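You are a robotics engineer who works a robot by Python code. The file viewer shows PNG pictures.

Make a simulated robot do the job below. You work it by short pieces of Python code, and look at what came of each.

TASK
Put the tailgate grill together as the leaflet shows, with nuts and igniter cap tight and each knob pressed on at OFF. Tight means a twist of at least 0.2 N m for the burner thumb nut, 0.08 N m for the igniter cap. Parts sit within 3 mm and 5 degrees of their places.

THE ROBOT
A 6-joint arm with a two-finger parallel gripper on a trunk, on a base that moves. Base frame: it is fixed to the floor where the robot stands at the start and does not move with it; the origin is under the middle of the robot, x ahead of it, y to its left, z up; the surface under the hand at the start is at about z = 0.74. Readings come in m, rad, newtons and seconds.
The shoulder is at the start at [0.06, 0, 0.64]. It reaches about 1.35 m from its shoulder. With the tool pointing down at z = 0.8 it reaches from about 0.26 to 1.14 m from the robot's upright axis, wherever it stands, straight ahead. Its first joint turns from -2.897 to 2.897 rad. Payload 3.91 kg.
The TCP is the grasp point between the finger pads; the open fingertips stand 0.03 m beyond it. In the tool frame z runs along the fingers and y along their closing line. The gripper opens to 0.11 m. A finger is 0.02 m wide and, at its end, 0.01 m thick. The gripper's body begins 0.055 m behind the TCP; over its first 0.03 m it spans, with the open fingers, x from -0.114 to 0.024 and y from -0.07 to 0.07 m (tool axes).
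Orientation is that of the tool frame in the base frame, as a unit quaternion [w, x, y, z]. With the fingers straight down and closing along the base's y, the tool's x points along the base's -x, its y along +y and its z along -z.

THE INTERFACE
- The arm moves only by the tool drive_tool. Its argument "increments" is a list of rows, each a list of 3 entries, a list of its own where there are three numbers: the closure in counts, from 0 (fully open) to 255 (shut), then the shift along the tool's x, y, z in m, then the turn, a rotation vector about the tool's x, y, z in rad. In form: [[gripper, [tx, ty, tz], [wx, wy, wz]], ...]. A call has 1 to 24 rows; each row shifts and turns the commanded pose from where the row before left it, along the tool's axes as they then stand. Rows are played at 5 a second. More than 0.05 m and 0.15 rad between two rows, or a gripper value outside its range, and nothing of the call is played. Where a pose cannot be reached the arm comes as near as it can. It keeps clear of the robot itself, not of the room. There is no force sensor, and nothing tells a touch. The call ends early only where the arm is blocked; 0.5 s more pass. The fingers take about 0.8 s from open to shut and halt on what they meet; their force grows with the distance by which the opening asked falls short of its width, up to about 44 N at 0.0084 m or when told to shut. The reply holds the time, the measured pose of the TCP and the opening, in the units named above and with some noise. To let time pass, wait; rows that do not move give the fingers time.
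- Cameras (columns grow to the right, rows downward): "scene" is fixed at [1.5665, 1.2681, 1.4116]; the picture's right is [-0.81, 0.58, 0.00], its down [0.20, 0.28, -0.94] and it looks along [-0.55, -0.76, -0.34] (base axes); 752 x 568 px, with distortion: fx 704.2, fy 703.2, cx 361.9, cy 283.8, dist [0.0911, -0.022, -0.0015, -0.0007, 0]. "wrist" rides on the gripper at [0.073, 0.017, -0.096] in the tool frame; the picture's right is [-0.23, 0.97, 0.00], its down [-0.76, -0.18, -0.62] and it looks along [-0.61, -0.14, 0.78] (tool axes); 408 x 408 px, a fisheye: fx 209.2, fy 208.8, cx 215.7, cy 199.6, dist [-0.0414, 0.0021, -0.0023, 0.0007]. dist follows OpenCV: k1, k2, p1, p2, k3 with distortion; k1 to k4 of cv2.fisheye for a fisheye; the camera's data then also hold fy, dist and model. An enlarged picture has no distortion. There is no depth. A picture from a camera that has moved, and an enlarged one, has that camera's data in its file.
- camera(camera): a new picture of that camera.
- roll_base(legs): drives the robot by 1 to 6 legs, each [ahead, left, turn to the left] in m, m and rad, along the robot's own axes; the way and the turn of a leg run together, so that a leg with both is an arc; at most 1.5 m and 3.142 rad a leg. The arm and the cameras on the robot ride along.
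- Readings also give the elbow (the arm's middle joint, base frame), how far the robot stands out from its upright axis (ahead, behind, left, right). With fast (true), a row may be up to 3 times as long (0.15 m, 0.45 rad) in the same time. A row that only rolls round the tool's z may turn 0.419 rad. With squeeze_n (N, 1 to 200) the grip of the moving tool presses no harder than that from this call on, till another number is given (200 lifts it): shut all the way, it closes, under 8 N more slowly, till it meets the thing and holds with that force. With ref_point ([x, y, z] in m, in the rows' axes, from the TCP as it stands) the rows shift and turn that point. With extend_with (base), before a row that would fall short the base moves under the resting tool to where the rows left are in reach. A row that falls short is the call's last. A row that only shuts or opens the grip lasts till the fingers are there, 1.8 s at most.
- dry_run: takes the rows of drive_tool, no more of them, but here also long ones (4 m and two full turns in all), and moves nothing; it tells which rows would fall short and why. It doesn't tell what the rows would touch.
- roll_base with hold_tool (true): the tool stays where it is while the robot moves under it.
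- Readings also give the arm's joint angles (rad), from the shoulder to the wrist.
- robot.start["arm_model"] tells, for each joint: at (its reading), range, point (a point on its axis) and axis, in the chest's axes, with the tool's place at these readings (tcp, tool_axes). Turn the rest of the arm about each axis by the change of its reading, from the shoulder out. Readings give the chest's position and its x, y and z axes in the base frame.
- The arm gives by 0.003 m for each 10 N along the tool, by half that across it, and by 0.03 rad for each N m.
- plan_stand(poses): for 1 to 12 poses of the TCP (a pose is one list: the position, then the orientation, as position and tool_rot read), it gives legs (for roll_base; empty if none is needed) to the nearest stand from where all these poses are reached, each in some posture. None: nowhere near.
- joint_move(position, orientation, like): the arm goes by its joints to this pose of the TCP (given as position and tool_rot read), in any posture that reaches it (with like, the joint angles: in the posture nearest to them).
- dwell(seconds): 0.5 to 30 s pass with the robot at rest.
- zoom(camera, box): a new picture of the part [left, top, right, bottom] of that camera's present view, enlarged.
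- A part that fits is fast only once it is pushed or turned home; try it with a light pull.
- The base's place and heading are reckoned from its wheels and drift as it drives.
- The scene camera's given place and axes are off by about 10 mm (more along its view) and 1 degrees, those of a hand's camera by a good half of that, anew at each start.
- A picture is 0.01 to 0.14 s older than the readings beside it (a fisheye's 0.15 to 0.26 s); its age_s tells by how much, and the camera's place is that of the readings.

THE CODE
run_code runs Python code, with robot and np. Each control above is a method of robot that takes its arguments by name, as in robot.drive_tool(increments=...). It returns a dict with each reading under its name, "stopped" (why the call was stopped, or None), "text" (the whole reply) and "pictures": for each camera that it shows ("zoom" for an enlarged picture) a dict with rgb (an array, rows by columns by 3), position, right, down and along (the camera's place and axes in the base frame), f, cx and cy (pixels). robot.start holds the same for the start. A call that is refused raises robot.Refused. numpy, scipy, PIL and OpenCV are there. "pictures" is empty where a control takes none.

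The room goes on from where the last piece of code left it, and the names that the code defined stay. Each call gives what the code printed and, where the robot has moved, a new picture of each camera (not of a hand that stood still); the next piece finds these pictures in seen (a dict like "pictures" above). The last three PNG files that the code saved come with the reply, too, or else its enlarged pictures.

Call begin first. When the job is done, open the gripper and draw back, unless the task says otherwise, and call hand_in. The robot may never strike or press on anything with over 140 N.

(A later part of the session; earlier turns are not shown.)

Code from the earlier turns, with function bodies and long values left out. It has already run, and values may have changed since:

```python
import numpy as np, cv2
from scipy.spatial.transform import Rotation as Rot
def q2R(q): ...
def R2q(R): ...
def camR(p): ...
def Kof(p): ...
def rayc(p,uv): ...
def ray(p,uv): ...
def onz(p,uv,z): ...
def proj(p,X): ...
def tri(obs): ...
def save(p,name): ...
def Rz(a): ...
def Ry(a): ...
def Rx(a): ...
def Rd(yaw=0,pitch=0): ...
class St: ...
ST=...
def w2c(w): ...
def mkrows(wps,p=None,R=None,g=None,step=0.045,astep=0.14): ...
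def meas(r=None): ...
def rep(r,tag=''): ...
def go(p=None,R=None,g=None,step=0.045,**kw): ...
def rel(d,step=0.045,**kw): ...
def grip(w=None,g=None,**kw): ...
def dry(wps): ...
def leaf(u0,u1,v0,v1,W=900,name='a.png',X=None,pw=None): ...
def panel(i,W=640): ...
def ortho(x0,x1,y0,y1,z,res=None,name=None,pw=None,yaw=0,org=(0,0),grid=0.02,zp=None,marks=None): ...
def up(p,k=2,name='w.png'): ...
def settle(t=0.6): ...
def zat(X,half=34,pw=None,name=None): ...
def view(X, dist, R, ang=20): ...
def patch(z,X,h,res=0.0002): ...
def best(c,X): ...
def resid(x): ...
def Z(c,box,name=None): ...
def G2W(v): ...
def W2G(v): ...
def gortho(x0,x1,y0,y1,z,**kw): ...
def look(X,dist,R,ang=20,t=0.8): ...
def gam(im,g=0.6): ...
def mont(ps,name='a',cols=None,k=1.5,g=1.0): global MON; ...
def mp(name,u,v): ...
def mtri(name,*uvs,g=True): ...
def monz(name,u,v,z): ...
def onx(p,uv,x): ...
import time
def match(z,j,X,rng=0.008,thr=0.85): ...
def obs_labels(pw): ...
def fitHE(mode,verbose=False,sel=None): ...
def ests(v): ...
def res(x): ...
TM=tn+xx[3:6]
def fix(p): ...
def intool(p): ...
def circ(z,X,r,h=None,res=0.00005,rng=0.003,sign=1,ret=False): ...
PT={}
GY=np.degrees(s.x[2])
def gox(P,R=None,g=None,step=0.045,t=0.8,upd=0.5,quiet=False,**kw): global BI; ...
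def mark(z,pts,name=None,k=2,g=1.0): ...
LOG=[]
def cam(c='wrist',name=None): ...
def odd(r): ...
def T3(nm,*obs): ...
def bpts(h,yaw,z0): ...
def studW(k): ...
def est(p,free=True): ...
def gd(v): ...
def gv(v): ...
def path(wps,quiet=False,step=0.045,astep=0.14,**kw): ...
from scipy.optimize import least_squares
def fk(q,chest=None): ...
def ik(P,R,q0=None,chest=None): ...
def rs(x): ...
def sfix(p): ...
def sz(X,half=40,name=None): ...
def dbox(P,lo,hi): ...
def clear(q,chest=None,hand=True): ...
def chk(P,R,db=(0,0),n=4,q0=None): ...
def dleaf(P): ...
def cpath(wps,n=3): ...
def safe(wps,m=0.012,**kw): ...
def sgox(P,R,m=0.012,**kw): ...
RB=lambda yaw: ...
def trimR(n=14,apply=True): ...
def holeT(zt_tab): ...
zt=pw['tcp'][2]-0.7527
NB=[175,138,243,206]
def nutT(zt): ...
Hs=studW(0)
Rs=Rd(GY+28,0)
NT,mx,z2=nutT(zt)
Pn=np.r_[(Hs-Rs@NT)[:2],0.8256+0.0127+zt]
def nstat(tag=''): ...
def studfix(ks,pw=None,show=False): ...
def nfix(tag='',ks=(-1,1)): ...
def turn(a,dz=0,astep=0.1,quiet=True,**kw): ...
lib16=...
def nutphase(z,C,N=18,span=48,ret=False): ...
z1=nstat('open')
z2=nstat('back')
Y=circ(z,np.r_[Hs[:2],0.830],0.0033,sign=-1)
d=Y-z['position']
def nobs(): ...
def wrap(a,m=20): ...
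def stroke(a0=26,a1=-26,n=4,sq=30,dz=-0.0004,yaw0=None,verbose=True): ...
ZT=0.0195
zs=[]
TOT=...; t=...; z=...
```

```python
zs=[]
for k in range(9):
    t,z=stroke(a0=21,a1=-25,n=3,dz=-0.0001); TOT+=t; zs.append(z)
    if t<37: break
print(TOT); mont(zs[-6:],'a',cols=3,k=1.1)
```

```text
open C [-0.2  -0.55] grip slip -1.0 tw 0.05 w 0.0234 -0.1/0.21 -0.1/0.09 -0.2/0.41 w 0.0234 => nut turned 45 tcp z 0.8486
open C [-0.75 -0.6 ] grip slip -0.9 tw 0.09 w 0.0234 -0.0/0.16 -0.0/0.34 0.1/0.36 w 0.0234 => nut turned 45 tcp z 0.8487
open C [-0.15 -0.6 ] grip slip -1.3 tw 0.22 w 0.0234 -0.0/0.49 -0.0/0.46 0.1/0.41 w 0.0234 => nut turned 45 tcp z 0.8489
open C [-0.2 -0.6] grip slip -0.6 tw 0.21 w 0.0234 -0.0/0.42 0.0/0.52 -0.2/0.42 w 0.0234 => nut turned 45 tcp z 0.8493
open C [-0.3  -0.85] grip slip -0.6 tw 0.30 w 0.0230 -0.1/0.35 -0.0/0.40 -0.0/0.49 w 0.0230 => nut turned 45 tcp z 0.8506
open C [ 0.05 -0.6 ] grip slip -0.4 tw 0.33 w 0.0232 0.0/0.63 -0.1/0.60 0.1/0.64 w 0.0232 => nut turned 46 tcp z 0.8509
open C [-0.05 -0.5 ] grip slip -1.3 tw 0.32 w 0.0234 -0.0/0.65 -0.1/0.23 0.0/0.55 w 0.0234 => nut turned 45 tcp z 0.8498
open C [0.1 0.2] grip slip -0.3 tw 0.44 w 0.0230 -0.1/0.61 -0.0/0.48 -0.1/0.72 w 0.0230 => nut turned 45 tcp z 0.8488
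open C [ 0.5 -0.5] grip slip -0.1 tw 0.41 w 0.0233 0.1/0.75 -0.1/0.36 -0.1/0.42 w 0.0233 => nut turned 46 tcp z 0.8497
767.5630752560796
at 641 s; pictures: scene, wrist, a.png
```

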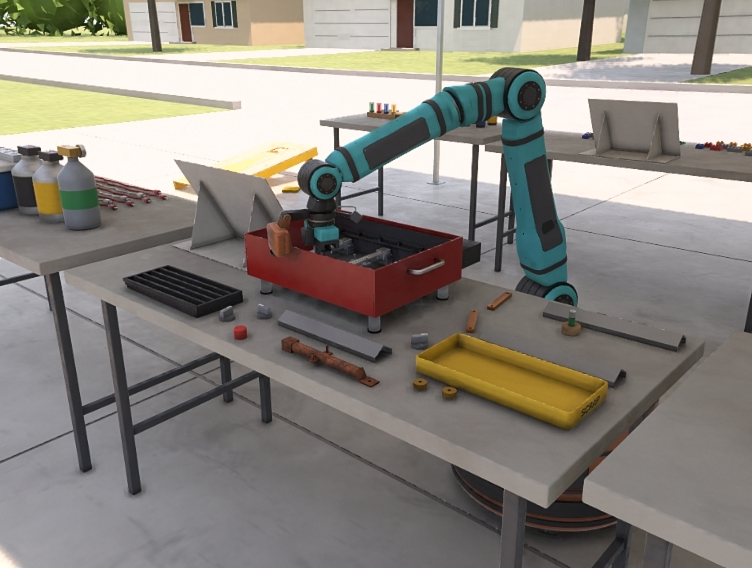

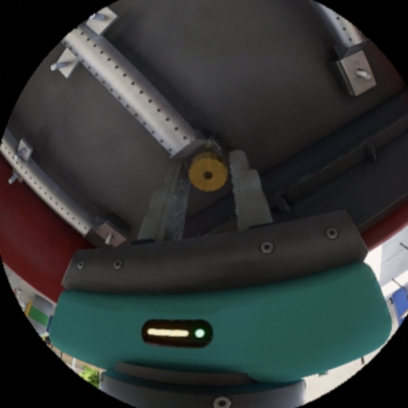

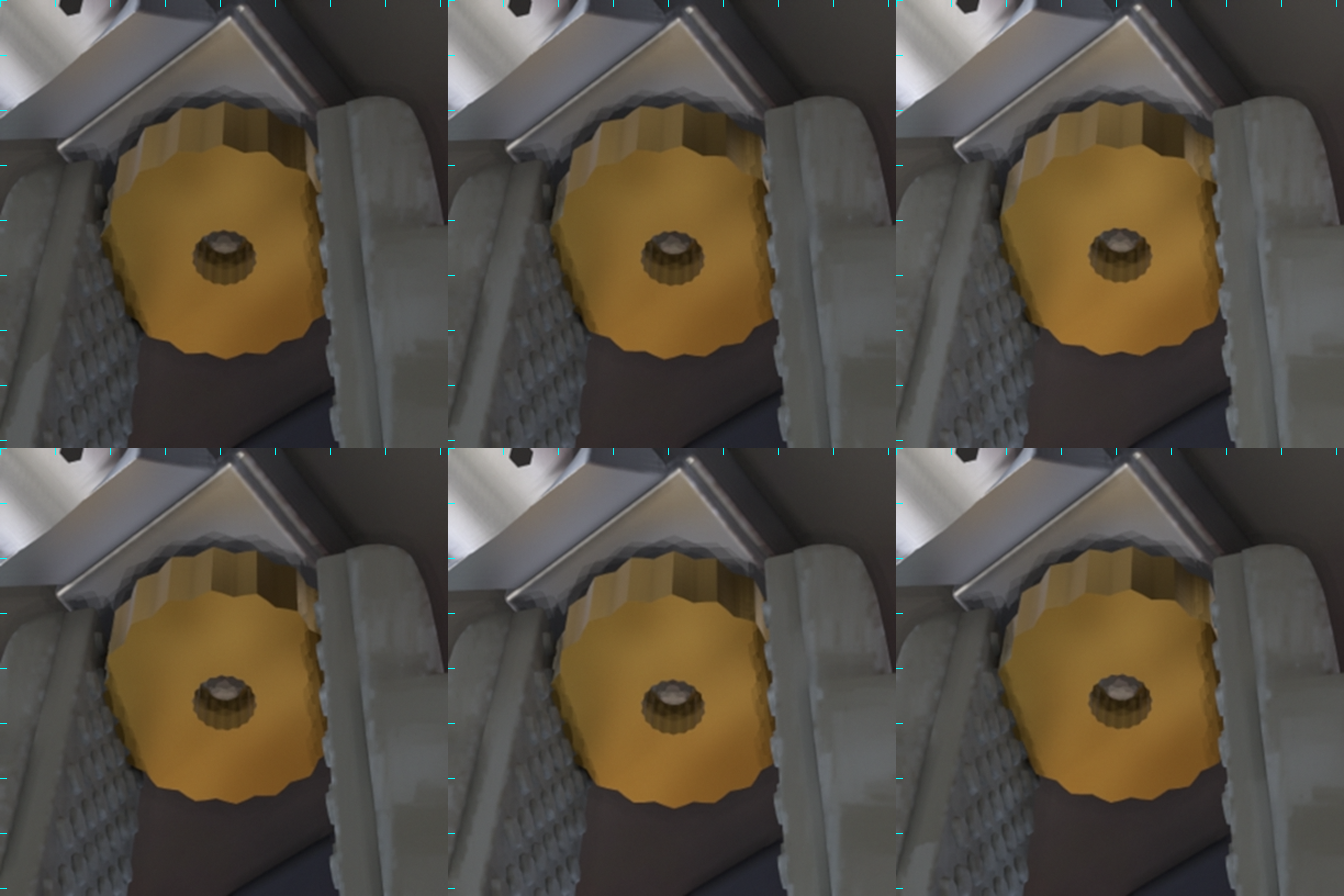

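```python
def fstroke(Hs,zt=0.849,a0=22,a1=-25,sq=30,yaw0=None,verbose=True):
    y0=GY if yaw0 is None else yaw0
    go(R=Rd(y0+a0,0),g=w2c(0.032),quiet=True,astep=0.25); settle(0.5); pw=cam(); q,R=est(pw,False)
    t0=np.degrees(Rot.from_matrix(R@ST.R.T).as_rotvec()[2])
    e=np.r_[Hs[:2],zt]-q; c=np.clip(0.3*e,-0.0005,0.0005)
    go(ST.p+c,quiet=True); grip(g=255,squeeze_n=sq,quiet=True); p1,t1,C1,z,pw=nobs()
    go(R=Rd(y0+a1,0),astep=0.12,quiet=True); settle(0.5); p2,t2,C2,z,pw=nobs(); w=ST.last['gripper_width']
    grip(0.032,quiet=True); s=wrap(p2-p1)
    if verbose: print('e',gv(e),'tw idle %.2f end %.2f slip %.1f w %.4f'%(t0,t2,s,w),'C',np.round(C2[:2]*1e3,2))
    return s,t2-t0,z
ZT=0.021; zs=[]; t_=time.time()
for k in range(16):
    s,tw,z=fstroke(Hs); zs.append(z); TOT+=45
    if abs(s)>3.5 or tw>0.6: break
print(TOT,time.time()-t_); mont(zs[-3:],'a',cols=3,k=1.3)
```

```text
e [ 0.63  0.01 -1.24] tw idle 0.52 end 0.71 slip 0.1 w 0.0232 C [-1.05 -0.25]
e [ 1.26 -0.07 -0.44] tw idle 0.45 end 0.66 slip -0.0 w 0.0236 C [-0.8 -0.3]
e [ 0.13 -0.08  0.02] tw idle 0.46 end 0.62 slip -0.1 w 0.0234 C [-0.4  -0.25]
e [-0.04  0.17  0.1 ] tw idle 0.59 end 0.70 slip -0.0 w 0.0236 C [ 0.15 -0.2 ]
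e [ 0.27  0.19 -0.57] tw idle 0.63 end 0.78 slip 0.0 w 0.0236 C [ 0.   -0.15]
e [-0.   -0.31  0.42] tw idle 0.53 end 0.79 slip -0.0 w 0.0232 C [ 0.65 -0.05]
e [-0.11 -0.24 -1.07] tw idle 0.64 end 0.62 slip -0.1 w 0.0235 C [-0.15 -0.1 ]
e [ 0.18 -0.78 -0.23] tw idle 0.76 end 0.84 slip -0.0 w 0.0232 C [ 0.2 -0.2]
e [-0.7   0.68  0.37] tw idle 0.71 end 0.90 slip 0.1 w 0.0233 C [-0.4  -0.15]
e [-0.71  0.3   0.59] tw idle 0.77 end 0.72 slip 0.0 w 0.0230 C [ 0.2 -0.1]
e [0.43 0.11 0.53] tw idle 0.76 end 0.84 slip -0.1 w 0.0232 C [0.85 0.  ]
e [-0.78  0.23 -0.06] tw idle 0.88 end 0.81 slip -0.1 w 0.0233 C [ 0.2 -0.1]
e [ 1.65  0.23 -0.23] tw idle 0.78 end 1.04 slip 0.1 w 0.0232 C [ 0.15 -0.05]
e [ 0.35 -1.07 -1.16] tw idle 0.78 end 1.11 slip 0.2 w 0.0233 C [1.05 0.05]
e [ 1.11 -0.29 -0.03] tw idle 0.86 end 1.12 slip -1.8 w 0.0235 C [0.7 0. ]
e [0.5  0.28 0.31] tw idle 0.90 end 1.18 slip -2.5 w 0.0234 C [ 1.1  -0.05]
1487.5630752560796 219.1786391735077
at 753 s; pictures: scene, wrist, a.png
```

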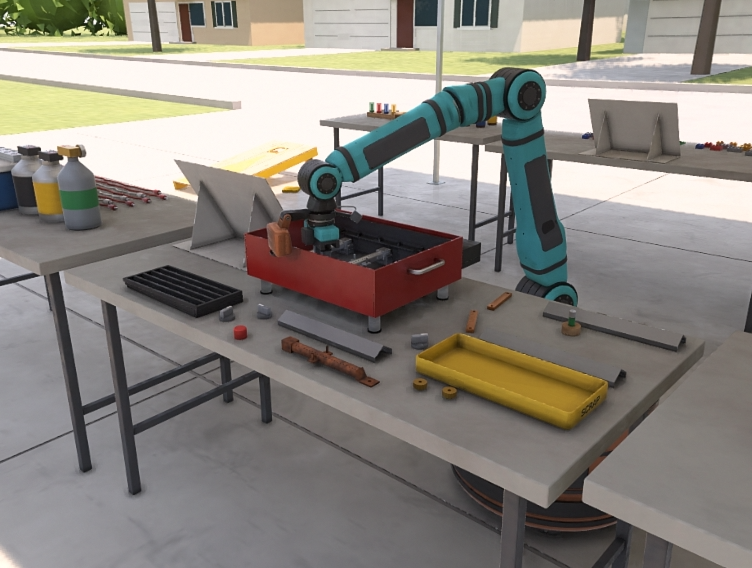

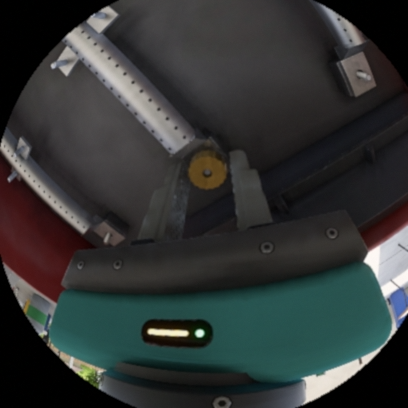

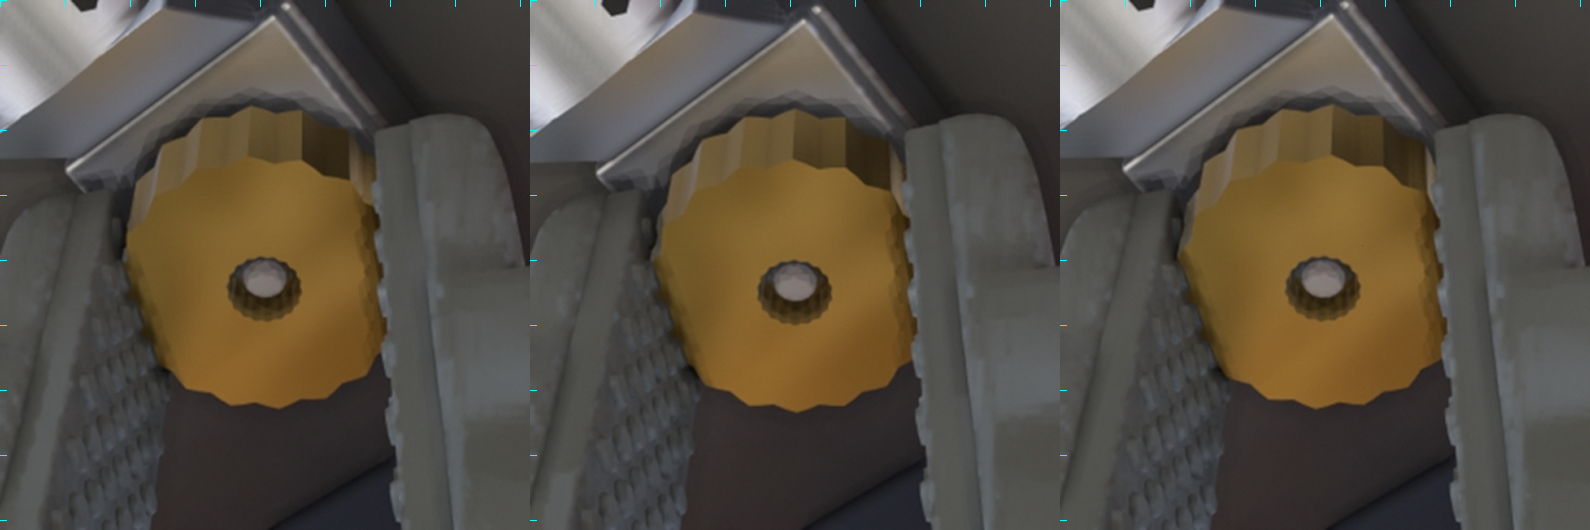

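```python
zs=[]
for k in range(2):
    t,z=stroke(a0=22,a1=-25,n=5,dz=0); TOT+=t; zs.append(z)
    if t<35: break
mont(zs,'a',k=1.3)
```

```text
open C [1.55 0.6 ] grip slip -0.1 tw 0.97 w 0.0235 -2.1/1.21 0.1/1.08 -0.2/1.33 -0.4/1.54 -0.5/1.22 w 0.0235 => nut turned 44 tcp z 0.8489
open C [0.55 0.4 ] grip slip -0.4 tw 1.10 w 0.0234 -1.8/1.27 -0.3/1.59 -0.5/1.55 -0.4/1.61 -5.1/1.47 w 0.0240 => nut turned 38 tcp z 0.8488
at 780 s; pictures: scene, wrist, a.png
```

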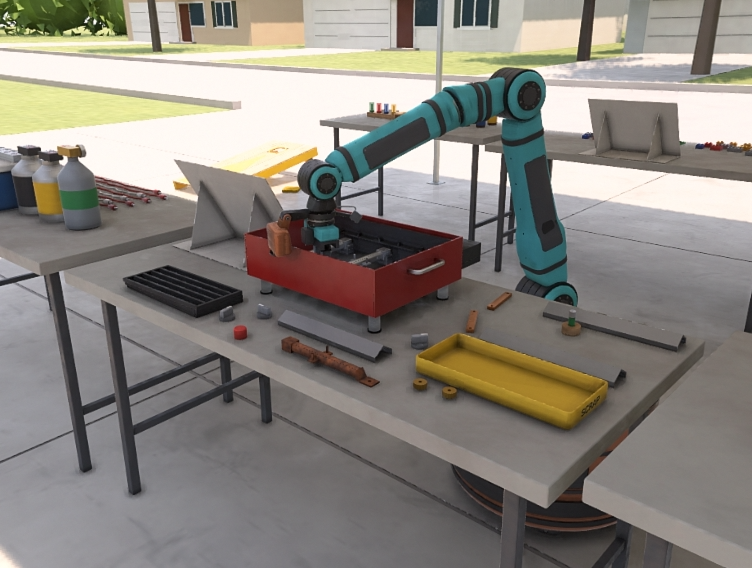

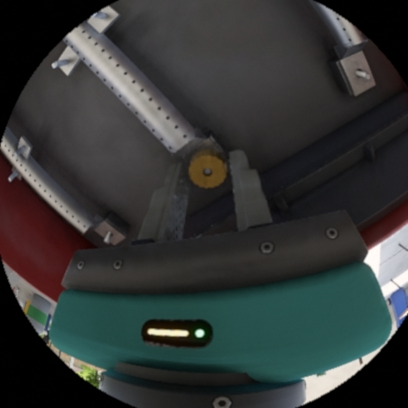

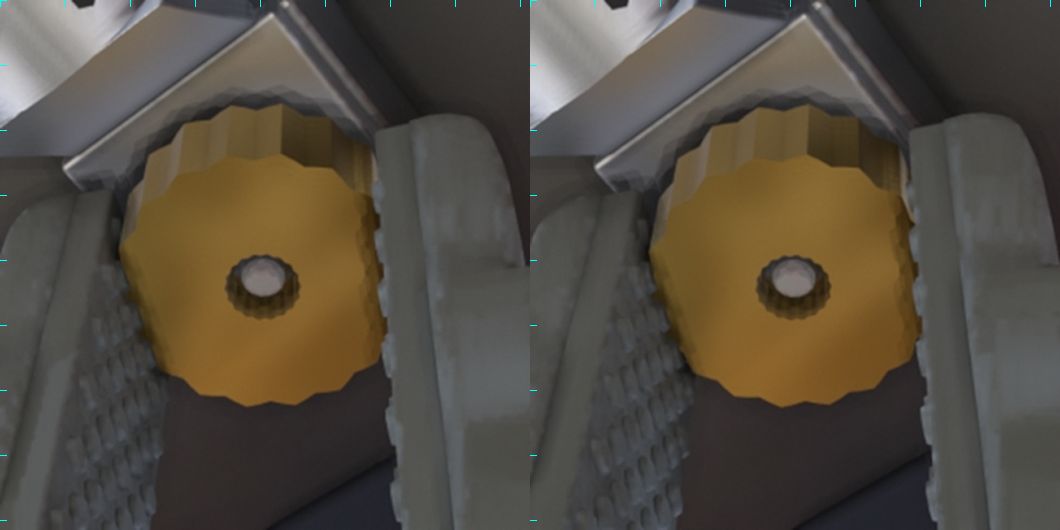

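```python
t,z=stroke(a0=22,a1=-25,n=5,dz=0,sq=40); TOT+=t; mont([z],'a',k=1.3)
```

```text
open C [1.3 0. ] grip slip 0.1 tw 1.16 w 0.0238 -0.0/1.60 -0.5/1.55 -3.6/1.52 -7.9/1.32 -8.1/1.53 w 0.0247 => nut turned 27 tcp z 0.8493
at 792 s; pictures: scene, wrist, a.png
```

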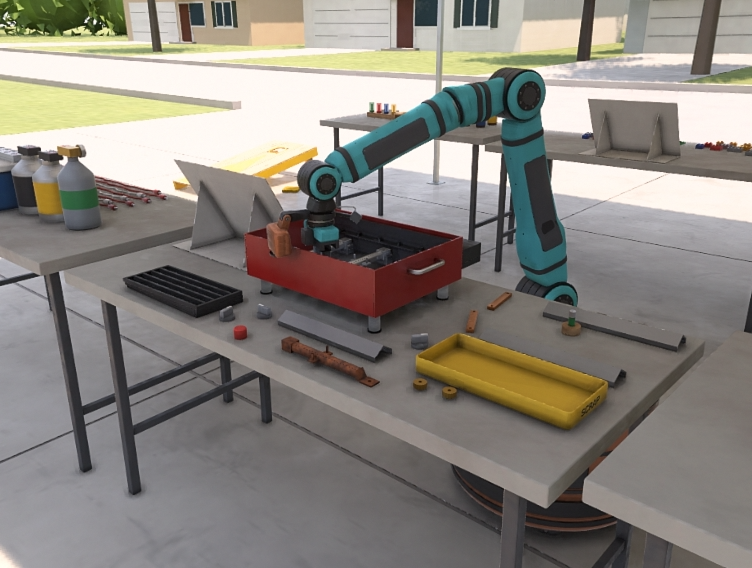

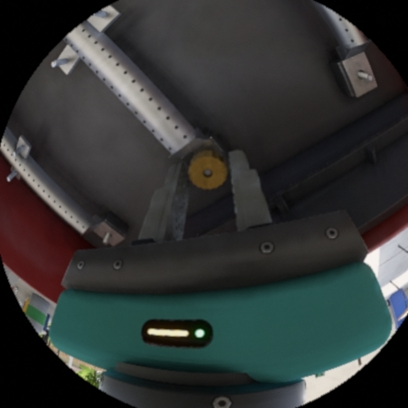

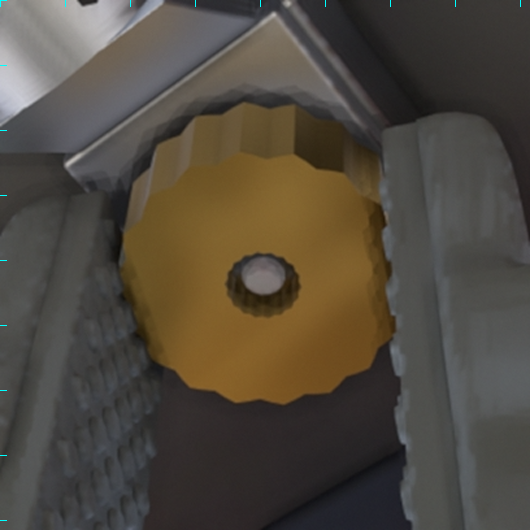

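```python
lib17=r'''
def snap(boxes):
    return [intool(Z('wrist',b)) for b in boxes]
def shift_rays(a,b):
    """matched rays (tool frame) between two zooms of the same box"""
    ga=cv2.cvtColor(a['rgb'],cv2.COLOR_RGB2GRAY); gb=cv2.cvtColor(b['rgb'],cv2.COLOR_RGB2GRAY)
    f=lambda g:np.clip((cv2.GaussianBlur(g.astype(np.float32),(0,0),1.5)/cv2.GaussianBlur(g.astype(np.float32)+8,(0,0),25))*90,0,255).astype(np.uint8)
    ga,gb=f(ga),f(gb); p=cv2.goodFeaturesToTrack(ga,25,0.15,12,blockSize=7)
    q,st,_=cv2.calcOpticalFlowPyrLK(ga,gb,p,None,winSize=(25,25),maxLevel=3); ok=st[:,0]==1
    return ray(a,p[ok,0]),ray(b,q[ok,0])
def yawdiff(A,B,h):
    """turn of the hand (deg, counter-clockwise from above) from A to B; features lie about h below the TCP"""
    Pa=[];Pb=[]
    for a,b in zip(A,B):
        ra,rb=shift_rays(a,b); Pa.append((TM+ra*((h-TM[2])/ra[:,2:]))[:,:2]); Pb.append((TM+rb*((h-TM[2])/rb[:,2:]))[:,:2])
    Pa=np.vstack(Pa);Pb=np.vstack(Pb)
    r=lambda x:((1+x[3])*Pa@np.array([[np.cos(x[0]),np.sin(x[0])],[-np.sin(x[0]),np.cos(x[0])]])+x[1:3]-Pb).ravel()*1e3
    s=least_squares(r,np.zeros(4),loss='cauchy',f_scale=0.05); return np.degrees(s.x[0]),s.x[1:3]*1e3,np.median(np.abs(s.fun)),len(Pa)
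'''
open('lib17.py','w').write(lib17); exec(lib17)
trimR(n=2)
def boxes_for(pts,pw,h=30):
    out=[]
    for X in pts:
        u,v=proj(pw,X)
        if np.hypot(u-215,v-200)<195 and v<215: u=np.clip(u,h+4,404-h); v=np.clip(v,h+4,404-h); out.append([u-h-4,v-h-4,u+h+4,v+h+4])
    return out
def torque_test(a0,da,sq=200,pts=None,h=0.025):
    go(R=Rd(GY+a0,0),g=w2c(0.032),quiet=True); grip(g=255,squeeze_n=sq,quiet=True); p1=nobs()[0]
    go(R=Rd(GY+a0+da,0),astep=0.05,quiet=True); pw=cam(); bx=boxes_for(pts,pw); A=snap(bx); p2=nobs()[0]; w=ST.last['gripper_width']
    settle(1.0); A2=snap(bx)
    grip(0.032,quiet=True); settle(0.6); Bz=snap(bx); p3=nobs()[0]
    y1=yawdiff(A,Bz,h); y2=yawdiff(A2,Bz,h)
    print('a0',a0,'da',da,'slip %.1f'%((p2-p1+17)%20-17),'w',w,'release turn now %.3f (%.2f Nm)'%(y1[0],-np.radians(y1[0])/0.03),'after 1 s %.3f (%.2f Nm)'%(y2[0],-np.radians(y2[0])/0.03),y2[1:],len(bx)); return A2
LM=[studW(1),studW(-1),studW(0),G2W([0.24,0,0.83]),G2W([0.24,0.14,0.83]),G2W([0.24,-0.14,0.83])]
A=torque_test(10,-8,pts=[LM[i] for i in (0,1,3)]); mont(A,'a',cols=3,k=1)
```

```text
rot offset [-0.0825  0.0628  1.4219] sd [0.0624 0.0666 0.1067]
a0 10 da -8 slip -6.7 w 0.023 release turn now -1.687 (0.98 Nm) after 1 s -0.557 (0.32 Nm) (array([ 0.3423, -0.3101]), np.float64(0.027861975757693946), 60) 3
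at 797 s; pictures: scene, wrist, a.png
```

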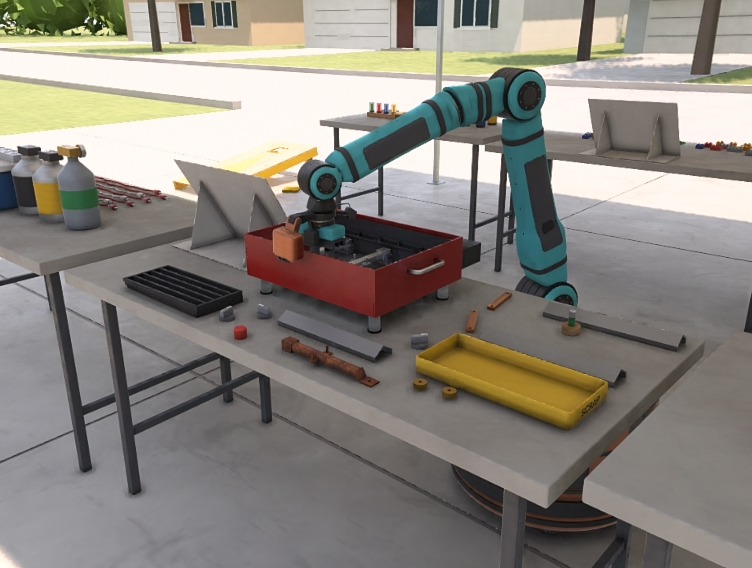

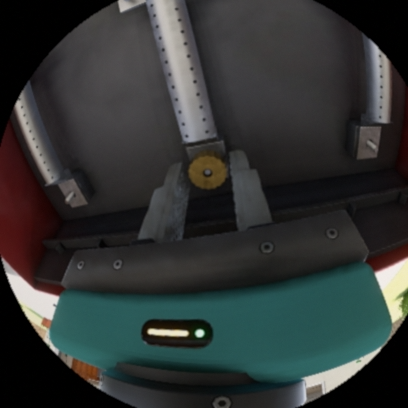

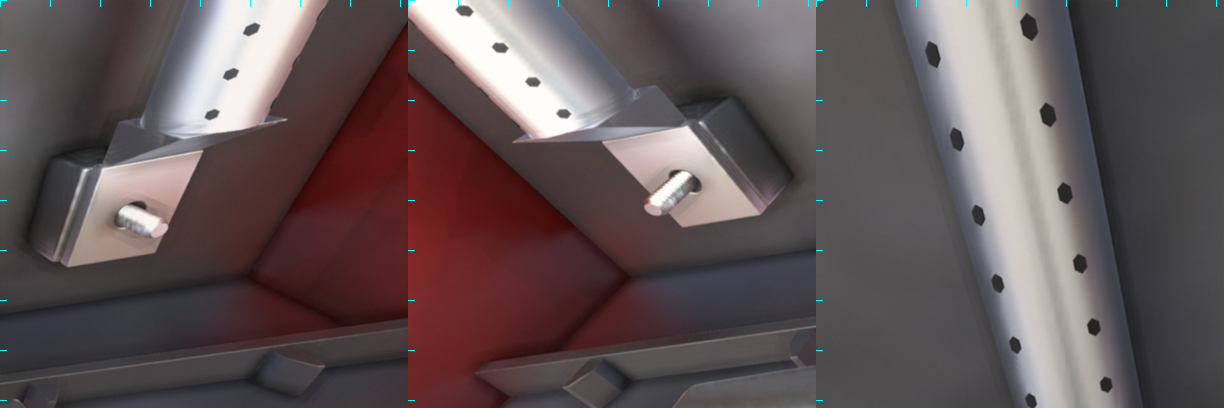

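```python
rel([0,0,0.13],step=0.025,quiet=True); settle(); pw=cam(); BI=est(pw,False)[0]-ST.p; print(BI)
def picknut(Ng,name='a'):
    global NT,zt
    N=G2W([Ng[0],Ng[1],0.7527])
    safe([(np.r_[ST.p[:2],1.0],None,w2c(0.037)),(np.r_[N[:2],1.0]-BI,Rd(GY,0))],quiet=True)
    pw=sgox(np.r_[N[:2],0.86],Rd(GY,0),step=0.04,upd=0.7); z0=zat(N,34,pw); Y,mx,im=circ(z0,N,0.0033,sign=-1,ret=True,rng=0.008); print(W2G(Y),mx)
    pw=gox(np.r_[Y[:2],0.81],Rd(GY,0),step=0.02); z1=zat(Y,40,pw); Y,mx,im=circ(z1,Y,0.0033,sign=-1,ret=True); print(W2G(Y),mx); assert mx>0.6
    pw=gox(np.r_[Y[:2],0.7745],Rd(GY,0),step=0.01); z2=zat(Y,40,pw); Y2,mx,im=circ(z2,Y,0.0033,sign=-1,ret=True); print(W2G(Y2),mx)
    mont([mark(z,[Y],k=1) for z in (z0,z1,z2)],name,cols=3,k=1.1); return Y2
Y=picknut((0.484,0.426)); trimR(4,apply=False)
```

```text
[-0.003  -0.0014  0.0076]
clearance [(0.089, 'upper/table'), (0.107, 'upper/panel'), (0.159, 'body/box')] q [-0.43  0.38  0.    1.22  0.    1.54  0.2 ]
clearance [(0.085, 'upper/table'), (0.104, 'upper/panel'), (0.155, 'upper/box')] q [-0.43  0.4   0.    1.45  0.    1.3   0.2 ]
t=806 G [0.4863 0.4252 0.859 ] err mm (G) [ 2.3 -0.8 -1. ] rot [ 0.11  0.12 -0.28] w 0.0370
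[0.4814 0.4233 0.7527] 0.7400120328703564
t=807 G [0.4827 0.4236 0.8101] err mm (G) [1.3 0.4 0.1] rot [ 0.07  0.11 -0.28] w 0.0370
[0.4818 0.4242 0.7527] 0.87776278789134
t=810 G [0.4818 0.4238 0.7752] err mm (G) [-0.  -0.4  0.7] rot [ 0.1   0.14 -0.25] w 0.0370
[0.482  0.4234 0.7527] 0.8575859937754668
rot offset [ 0.0786  0.0722 -0.2781] sd [0.0311 0.1194 0.0202]
at 810 s; pictures: scene, wrist, a.png
```

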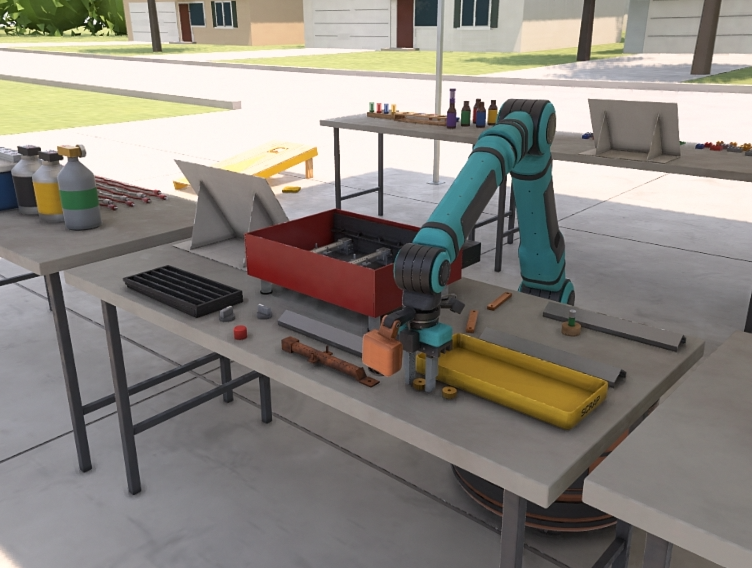

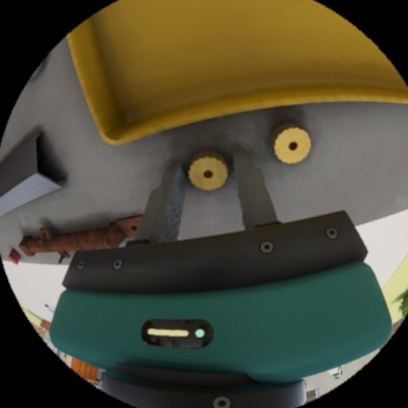

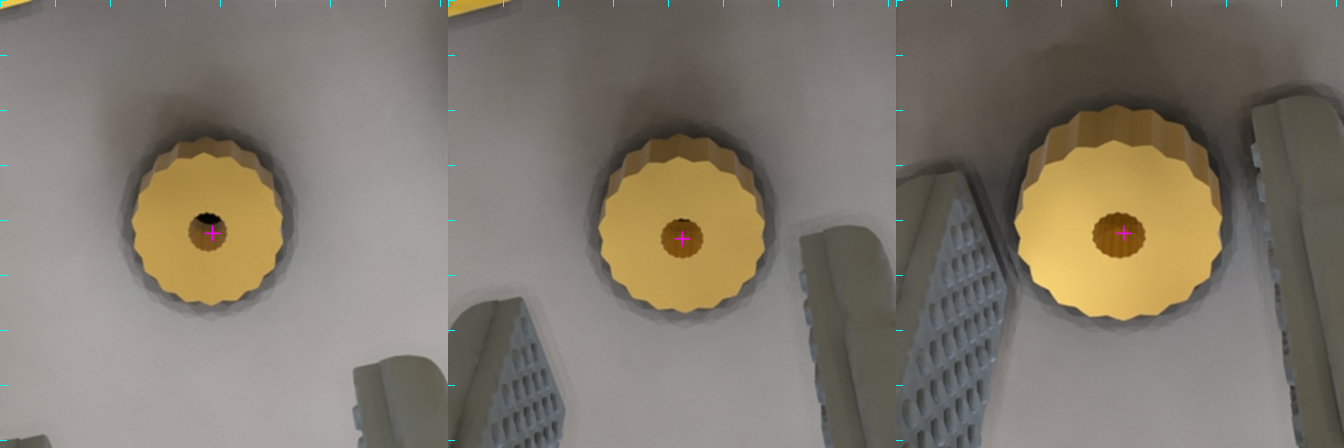

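```python
pw=cam(); N3=onz(pw,(293,145),0.7527); print('third nut',W2G(N3)); trimR(4)
def carrynut(k):
    global NT,zt,Hs,Pn,Rs
    grip(g=255,squeeze_n=30,quiet=True); settle(); pw=cam(); zt=pw['tcp'][2]-0.7527
    NT,mx,z1=nutT(zt); print(NT,mx,ST.last['gripper_width'])
    rel([0,0,0.03],step=0.01,quiet=True)
    Hs=PT['stud',k].copy(); Hs[2]=0.8256; Rs=Rd(GY+22,0)
    safe([(np.r_[ST.p[:2],0.98],None),(np.r_[Hs[:2],0.98]-BI,Rs)],quiet=True)
    settle(); NT,mx,z2=nutT(zt); print(NT,mx)
    Pn=np.r_[(Hs-Rs@NT)[:2],0.8256+0.0127+zt]
    pw=gox(Pn+[0,0,0.05],Rs,step=0.025,upd=0.7); z3=zat(Hs,34,pw); S_=circ(z3,Hs,0.002,rng=0.0015); print('stud seen',gv(S_-Hs))
    pw=gox(Pn+[0,0,0.035],Rs,step=0.025); z4=zat(Hs,34,pw); S2=circ(z4,Hs,0.002,rng=0.0015); print('stud seen',gv(S2-Hs))
    pw=gox(Pn+[0,0,0.012],Rs,step=0.012,upd=0.3); z5=nstat()
    mont([mark(z3,[Hs,S_],k=1),mark(z4,[Hs,S2],k=1),z5],'a',cols=3,k=1.3)
carrynut(1)
```

```text
third nut [0.4712 0.4842 0.7527]
rot offset [ 0.063   0.1449 -0.2639] sd [0.0149 0.0144 0.0153]
[-0.0003 -0.0003  0.0228] 0.8186168486881432 0.0233
clearance [(0.084, 'upper/table'), (0.102, 'upper/panel'), (0.135, 'body/box')] q [-0.03  0.07  0.    1.66 -0.    1.41 -0.59]
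[-0.0003 -0.0003  0.0228] 0.7666743503123057
t=819 G [0.3116 0.1417 0.9103] err mm (G) [-1.2  1.5 -0.8] rot [ 0.01 -0.03  0.04] w 0.0233
stud seen [ 0.28 -0.12  0.  ]
t=820 G [0.3131 0.1402 0.897 ] err mm (G) [ 0.3 -0.   0.9] rot [ 0.01 -0.08  0.04] w 0.0233
stud seen [-3.23 -1.76  0.  ]
t=822 G [0.3124 0.1391 0.8741] err mm (G) [-0.4 -1.2  1. ] rot [-0.01 -0.07  0.01] w 0.0233
 nut-stud xy [-0.42 -1.17] underside z 0.8386 lag [-0.31 -0.82  0.69] in hand [0.   0.05] rot [ 0.01 -0.07  0.01] w 0.0233
at 822 s; pictures: scene, wrist, a.png
```

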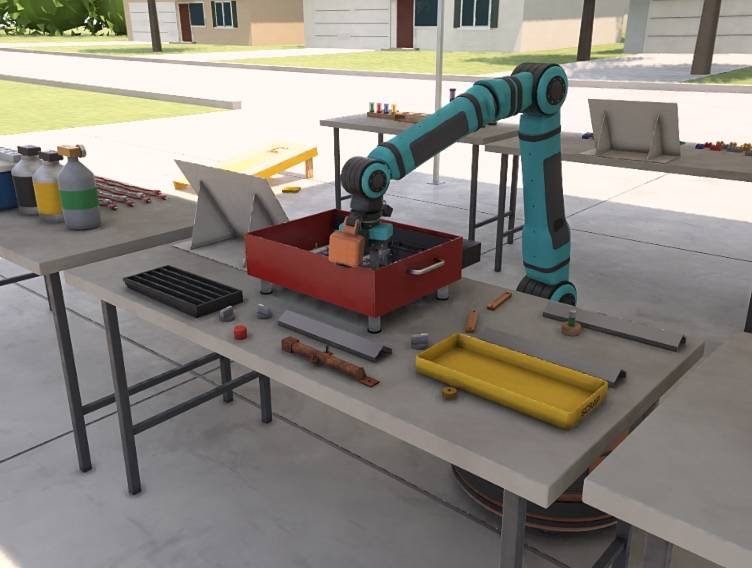

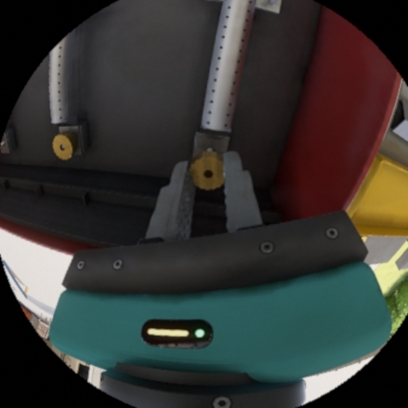

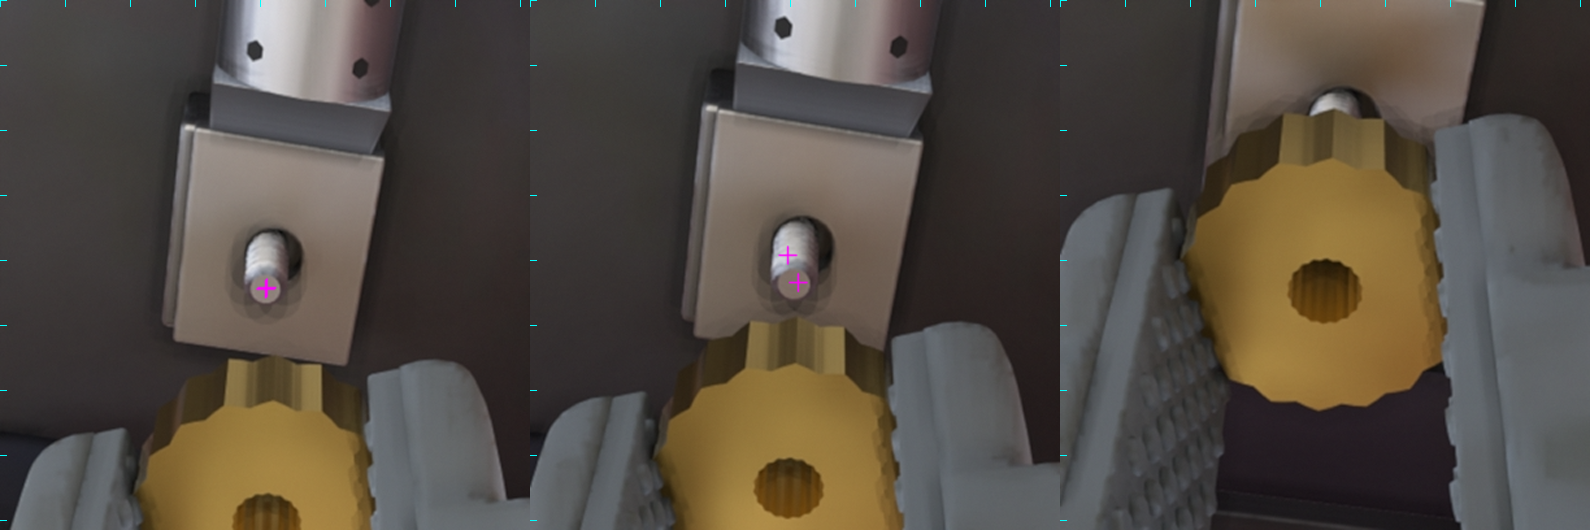

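```python
lib18=r'''
def ecc_shift(zref,z,X,h=0.004,rng=0.003,res=0.0001):
    T=patch(zref,X,h,res); I=patch(z,X,h+rng,res); s=cv2.matchTemplate(I,T,cv2.TM_CCOEFF_NORMED); _,mx,_,(u,v)=cv2.minMaxLoc(s); n=(len(s)-1)/2
    if 0<u<len(s)-1 and 0<v<len(s)-1:
        u,v=u+0.5*(s[v,u-1]-s[v,u+1])/(s[v,u-1]-2*s[v,u]+s[v,u+1]),v+0.5*(s[v-1,u]-s[v+1,u])/(s[v-1,u]-2*s[v,u]+s[v+1,u])
    return np.array([u-n,v-n,0])*res,mx
def vfix(lms,pw=None,wz=0.15,verbose=True):
    """lms: (true position, where it lay in the reference picture, reference zoom); gives the true TCP"""
    pw=pw or cam(); A=np.diag([0,0,wz]); b=A@pw['position']; o=[]
    for Xt,Xr,zr in lms:
        z=zat(Xt,34,pw)
        if zr is None: Y=circ(z,Xt,0.002,rng=0.0012); mx=1
        else: d,mx=ecc_shift(zr,z,Xr); Y=Xr+d
        o.append((gv(Y-Xt)[:2].tolist(),round(mx,2)))
        if mx<0.7: continue
        d=Y-pw['position']; d/=np.linalg.norm(d); M=np.eye(3)-np.outer(d,d); A+=M; b+=M@Xt
    if verbose: print('  lm',o)
    return np.linalg.solve(A,b)-pw['R']@TM,pw
'''
open('lib18.py','w').write(lib18); exec(lib18)
z3=MON['a'][0]  # placeholders only; take a fresh reference at the hover
def nutref(k,nb):
    global LMS
    pw=gox(Pn+[0,0,0.05],Rs,step=0.025,upd=0.3,quiet=True); z3=zat(Hs,34,pw); S_=circ(z3,Hs,0.002,rng=0.0008); off=Hs-S_; print('stud seen',gv(-off))
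    LMS=[]
    for dy in (-0.0125,0.0125):
        Xr=Hs+gd([-0.0155,dy,0]); Xr[2]=0.814; LMS.append((Xr+off,Xr,z3))
    Xn=PT['stud',nb].copy(); Xn[2]=0.8256; LMS.append((Xn,Xn,None))
    return mark(z3,[S_]+[l[1] for l in LMS[:2]],k=1)
def nv(tag=''):
    q,pw=vfix(LMS); n=q+pw['R']@NT; print(tag,'nut-stud',gv(n-Hs)[:2],'underside %.4f'%(n[2]-0.0127),'cmd underside %.4f'%((ST.p+BI+ST.R@NT)[2]-0.0127)); return n
im=nutref(1,0)
pw=gox(Pn+[0,0,0.008],Rs,step=0.012,upd=0.3); n=nv()
rel(np.r_[(Hs-n)[:2],-0.006],step=0.003,quiet=True); settle(); n=nv(); mont([im,nstat()],'a',k=1.3)
```

```text
stud seen [ 0.58 -0.39  0.  ]
t=826 G [0.3122 0.1404 0.8698] err mm (G) [-0.6  0.2  0.7] rot [ 0.02 -0.06  0.01] w 0.0233
  lm [([-0.03, -0.1], 0.96), ([0.16, -0.0], 0.94), ([0.31, -0.64], 1)]
 nut-stud [-0.39  0.28] underside 0.8337 cmd underside 0.8338
  lm [([0.33, -0.02], 0.95), ([0.62, 0.11], 0.88), ([0.67, -0.41], 1)]
 nut-stud [ 0.87 -0.02] underside 0.8272 cmd underside 0.8278
 nut-stud xy [1.68 0.08] underside z 0.8273 lag [ 1.42  0.3  -0.46] in hand [-0.05  0.05] rot [ 0.02 -0.11 -0.  ] w 0.0233
at 827 s; pictures: scene, wrist, a.png
```

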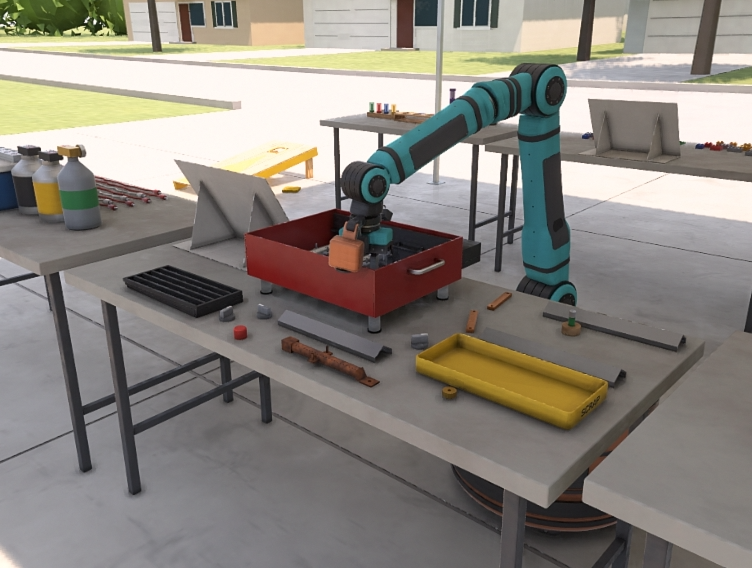

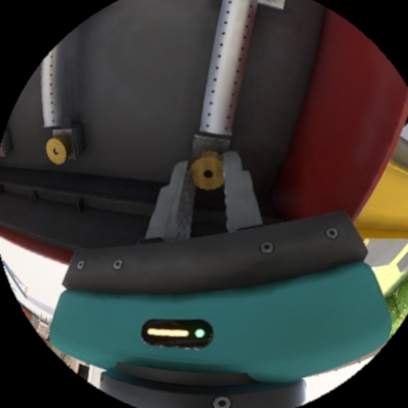

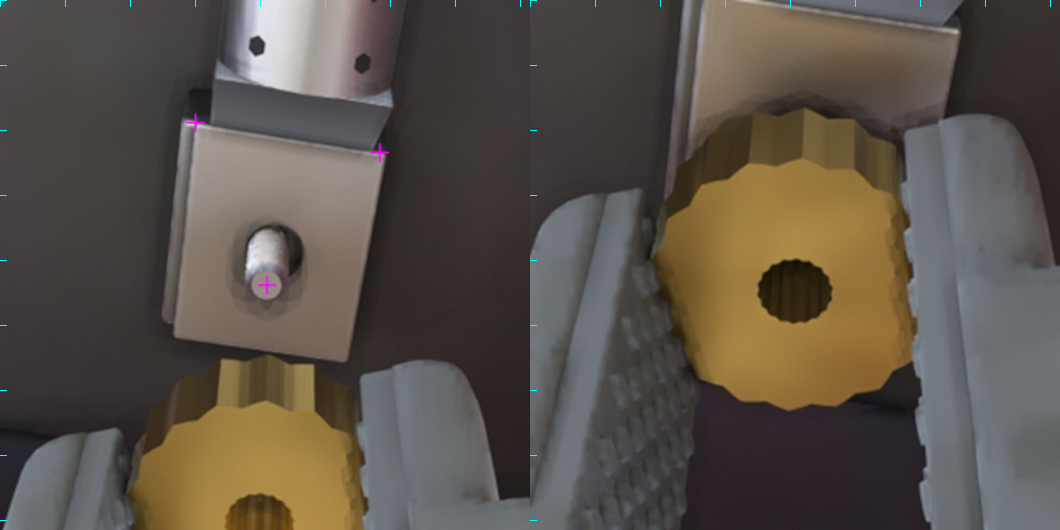

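```python
rel(np.r_[(Hs-n)[:2]*0.7,0],quiet=True); settle(); n=nv()
rel([0,0,-0.0045],step=0.0015,quiet=True); settle(); n=nv(); z=nstat(); mont([z],'a',k=1.2)
```

```text
lm [([-0.17, -0.32], 0.95), ([0.14, -0.25], 0.85), ([0.04, -0.47], 1)]
 nut-stud [ 0.03 -0.08] underside 0.8273 cmd underside 0.8278
  lm [([-0.35, -0.4], 0.94), ([-0.01, -0.32], 0.8), ([-0.04, -0.4], 1)]
 nut-stud [ 0.28 -0.36] underside 0.8227 cmd underside 0.8233
 nut-stud xy [ 0.35 -0.94] underside z 0.8225 lag [ 0.72 -0.74 -0.77] in hand [-0.05  0.  ] rot [ 0.03 -0.06  0.01] w 0.0233
at 830 s; pictures: scene, wrist, a.png
```

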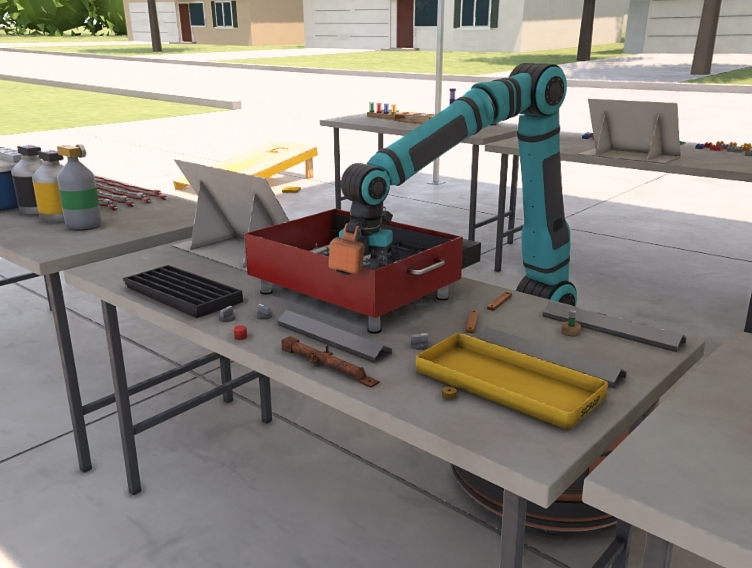

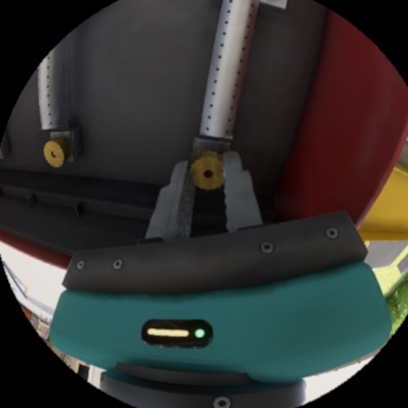

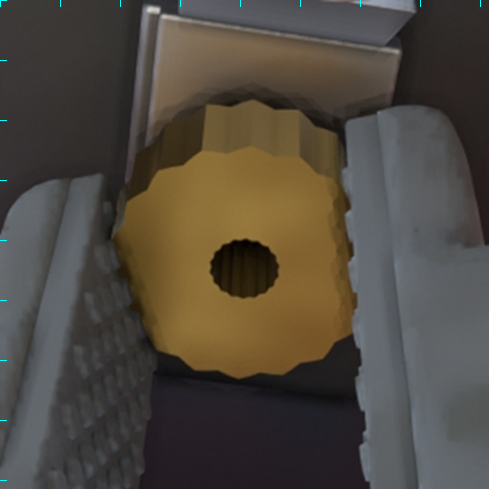

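```python
rel(gd([0,0.0003,-0.004]),step=0.001,quiet=True); settle(); n=nv(); z1=nstat()
rel([0,0,-0.003],step=0.001,quiet=True); settle(); n=nv(); z2=nstat()
turn(-46,astep=0.08); settle(); z3=nstat(); grip(0.032,quiet=True); settle(); z4=nstat()
mont([z1,z2,z3,z4],'a',k=1.1)
```

```text
lm [([-0.42, 0.14], 0.9), ([-0.0, 0.27], 0.67), ([-0.18, -0.11], 1)]
 nut-stud [0.37 0.02] underside 0.8194 cmd underside 0.8193
 nut-stud xy [0.1  0.17] underside z 0.8197 lag [0.42 0.05 0.36] in hand [-0.1  0. ] rot [ 0.1  -0.17 -0.06] w 0.0233
  lm [([0.41, 0.08], 0.9), ([0.7, 0.16], 0.56), ([0.73, -0.17], 1)]
 nut-stud [ 0.65 -0.04] underside 0.8179 cmd underside 0.8163
 nut-stud xy [1.13 0.04] underside z 0.8181 lag [ 1.45 -0.06  1.77] in hand [-0.15  0.05] rot [ 0.05 -0.17 -0.04] w 0.0233
 nut-stud xy [ 0.83 -0.45] underside z 0.8181 lag [ 1.3  -0.25  1.78] in hand [-0.2   0.05] rot [-0.17 -0.47 -0.02] w 0.0233
 nut-stud xy [-0.4  -0.02] underside z 0.8160 lag [ 0.19  0.02 -0.27] in hand [-2.3 -1. ] rot [ 0.16 -0.07 -0.15] w 0.0324
at 838 s; pictures: scene, wrist, a.png
```

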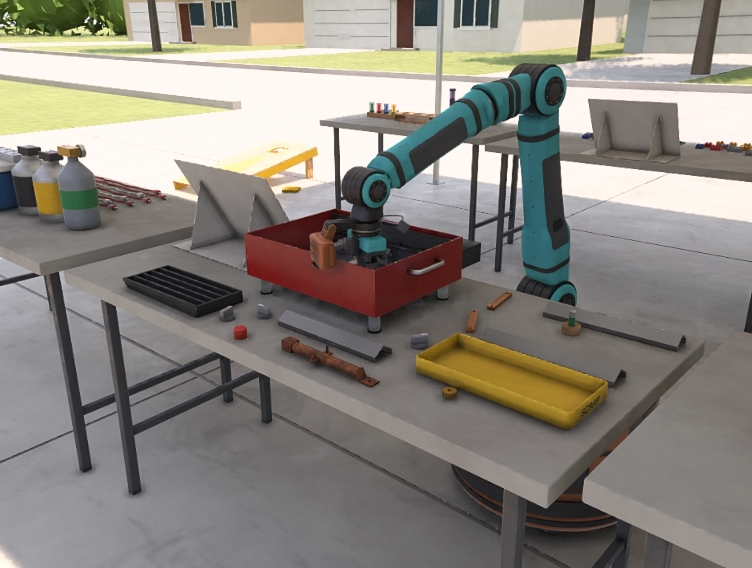

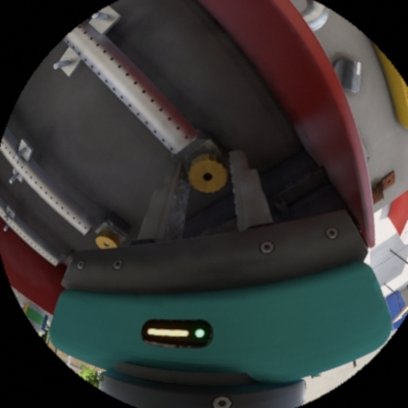

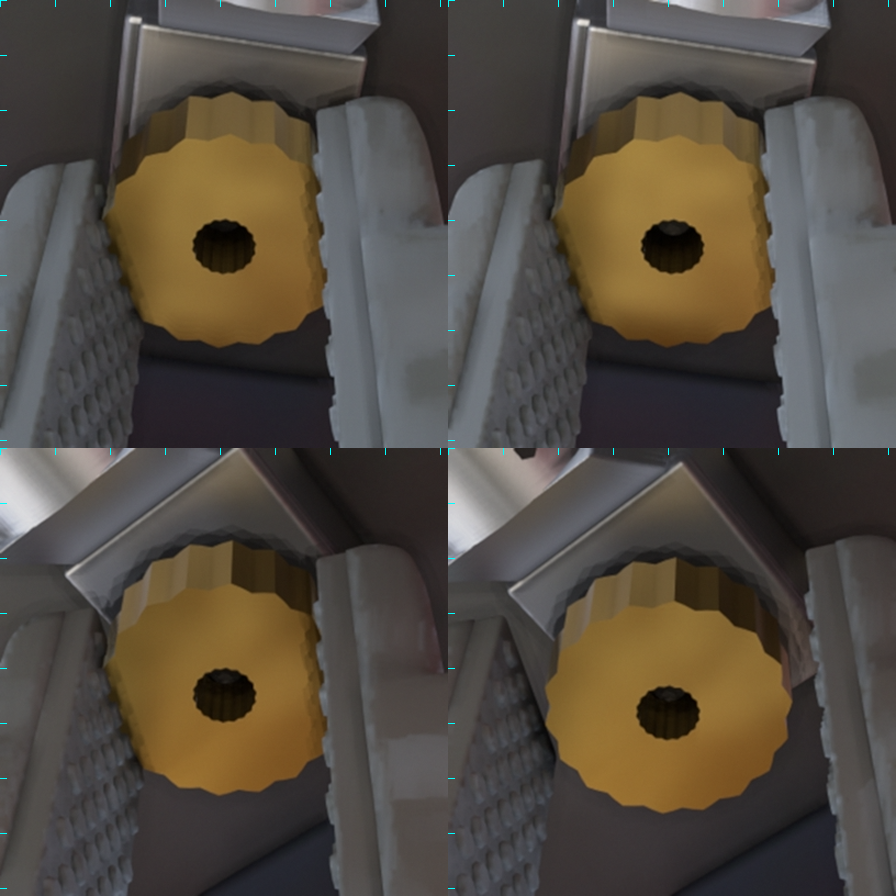

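```python
def screw(nmax):
    global ZT
    zs=[]; 
    for k in range(nmax):
        s,tw,z=fstroke(Hs,verbose=False); zs.append(z); CNT[0]+=1; print('%d:%.1f/%.2f'%(CNT[0],s,tw),end='  ')
        if CNT[0]>3 and (abs(s)>3.5 or tw>0.7): break
    mont([zs[0],zs[len(zs)//2],zs[-1]],'a',cols=3,k=1.2); print(); trimR(1,apply=False); print(W2G(LOG[-1]['tcp']))
CNT=[1]; ZT=0.0205; screw(20)
```

```text
2:-0.1/0.24  3:-1.2/0.11  4:-0.4/0.27  5:-0.1/0.38  6:-0.2/0.07  7:0.0/0.10  8:-0.3/0.41  9:-0.3/0.41  10:-0.2/0.13  11:-0.0/0.10  12:-0.2/0.20  13:-0.1/0.41  14:-0.1/0.32  15:-0.1/0.12  16:-0.3/0.26  17:-1.5/0.01  18:-0.7/0.19  19:-0.2/-0.08  20:-0.1/0.08  21:-0.3/0.13  
rot offset [-0.2107 -0.3283  0.6373] sd [0. 0. 0.]
[0.3134 0.1398 0.8493]
at 968 s; pictures: scene, wrist, a.png
```

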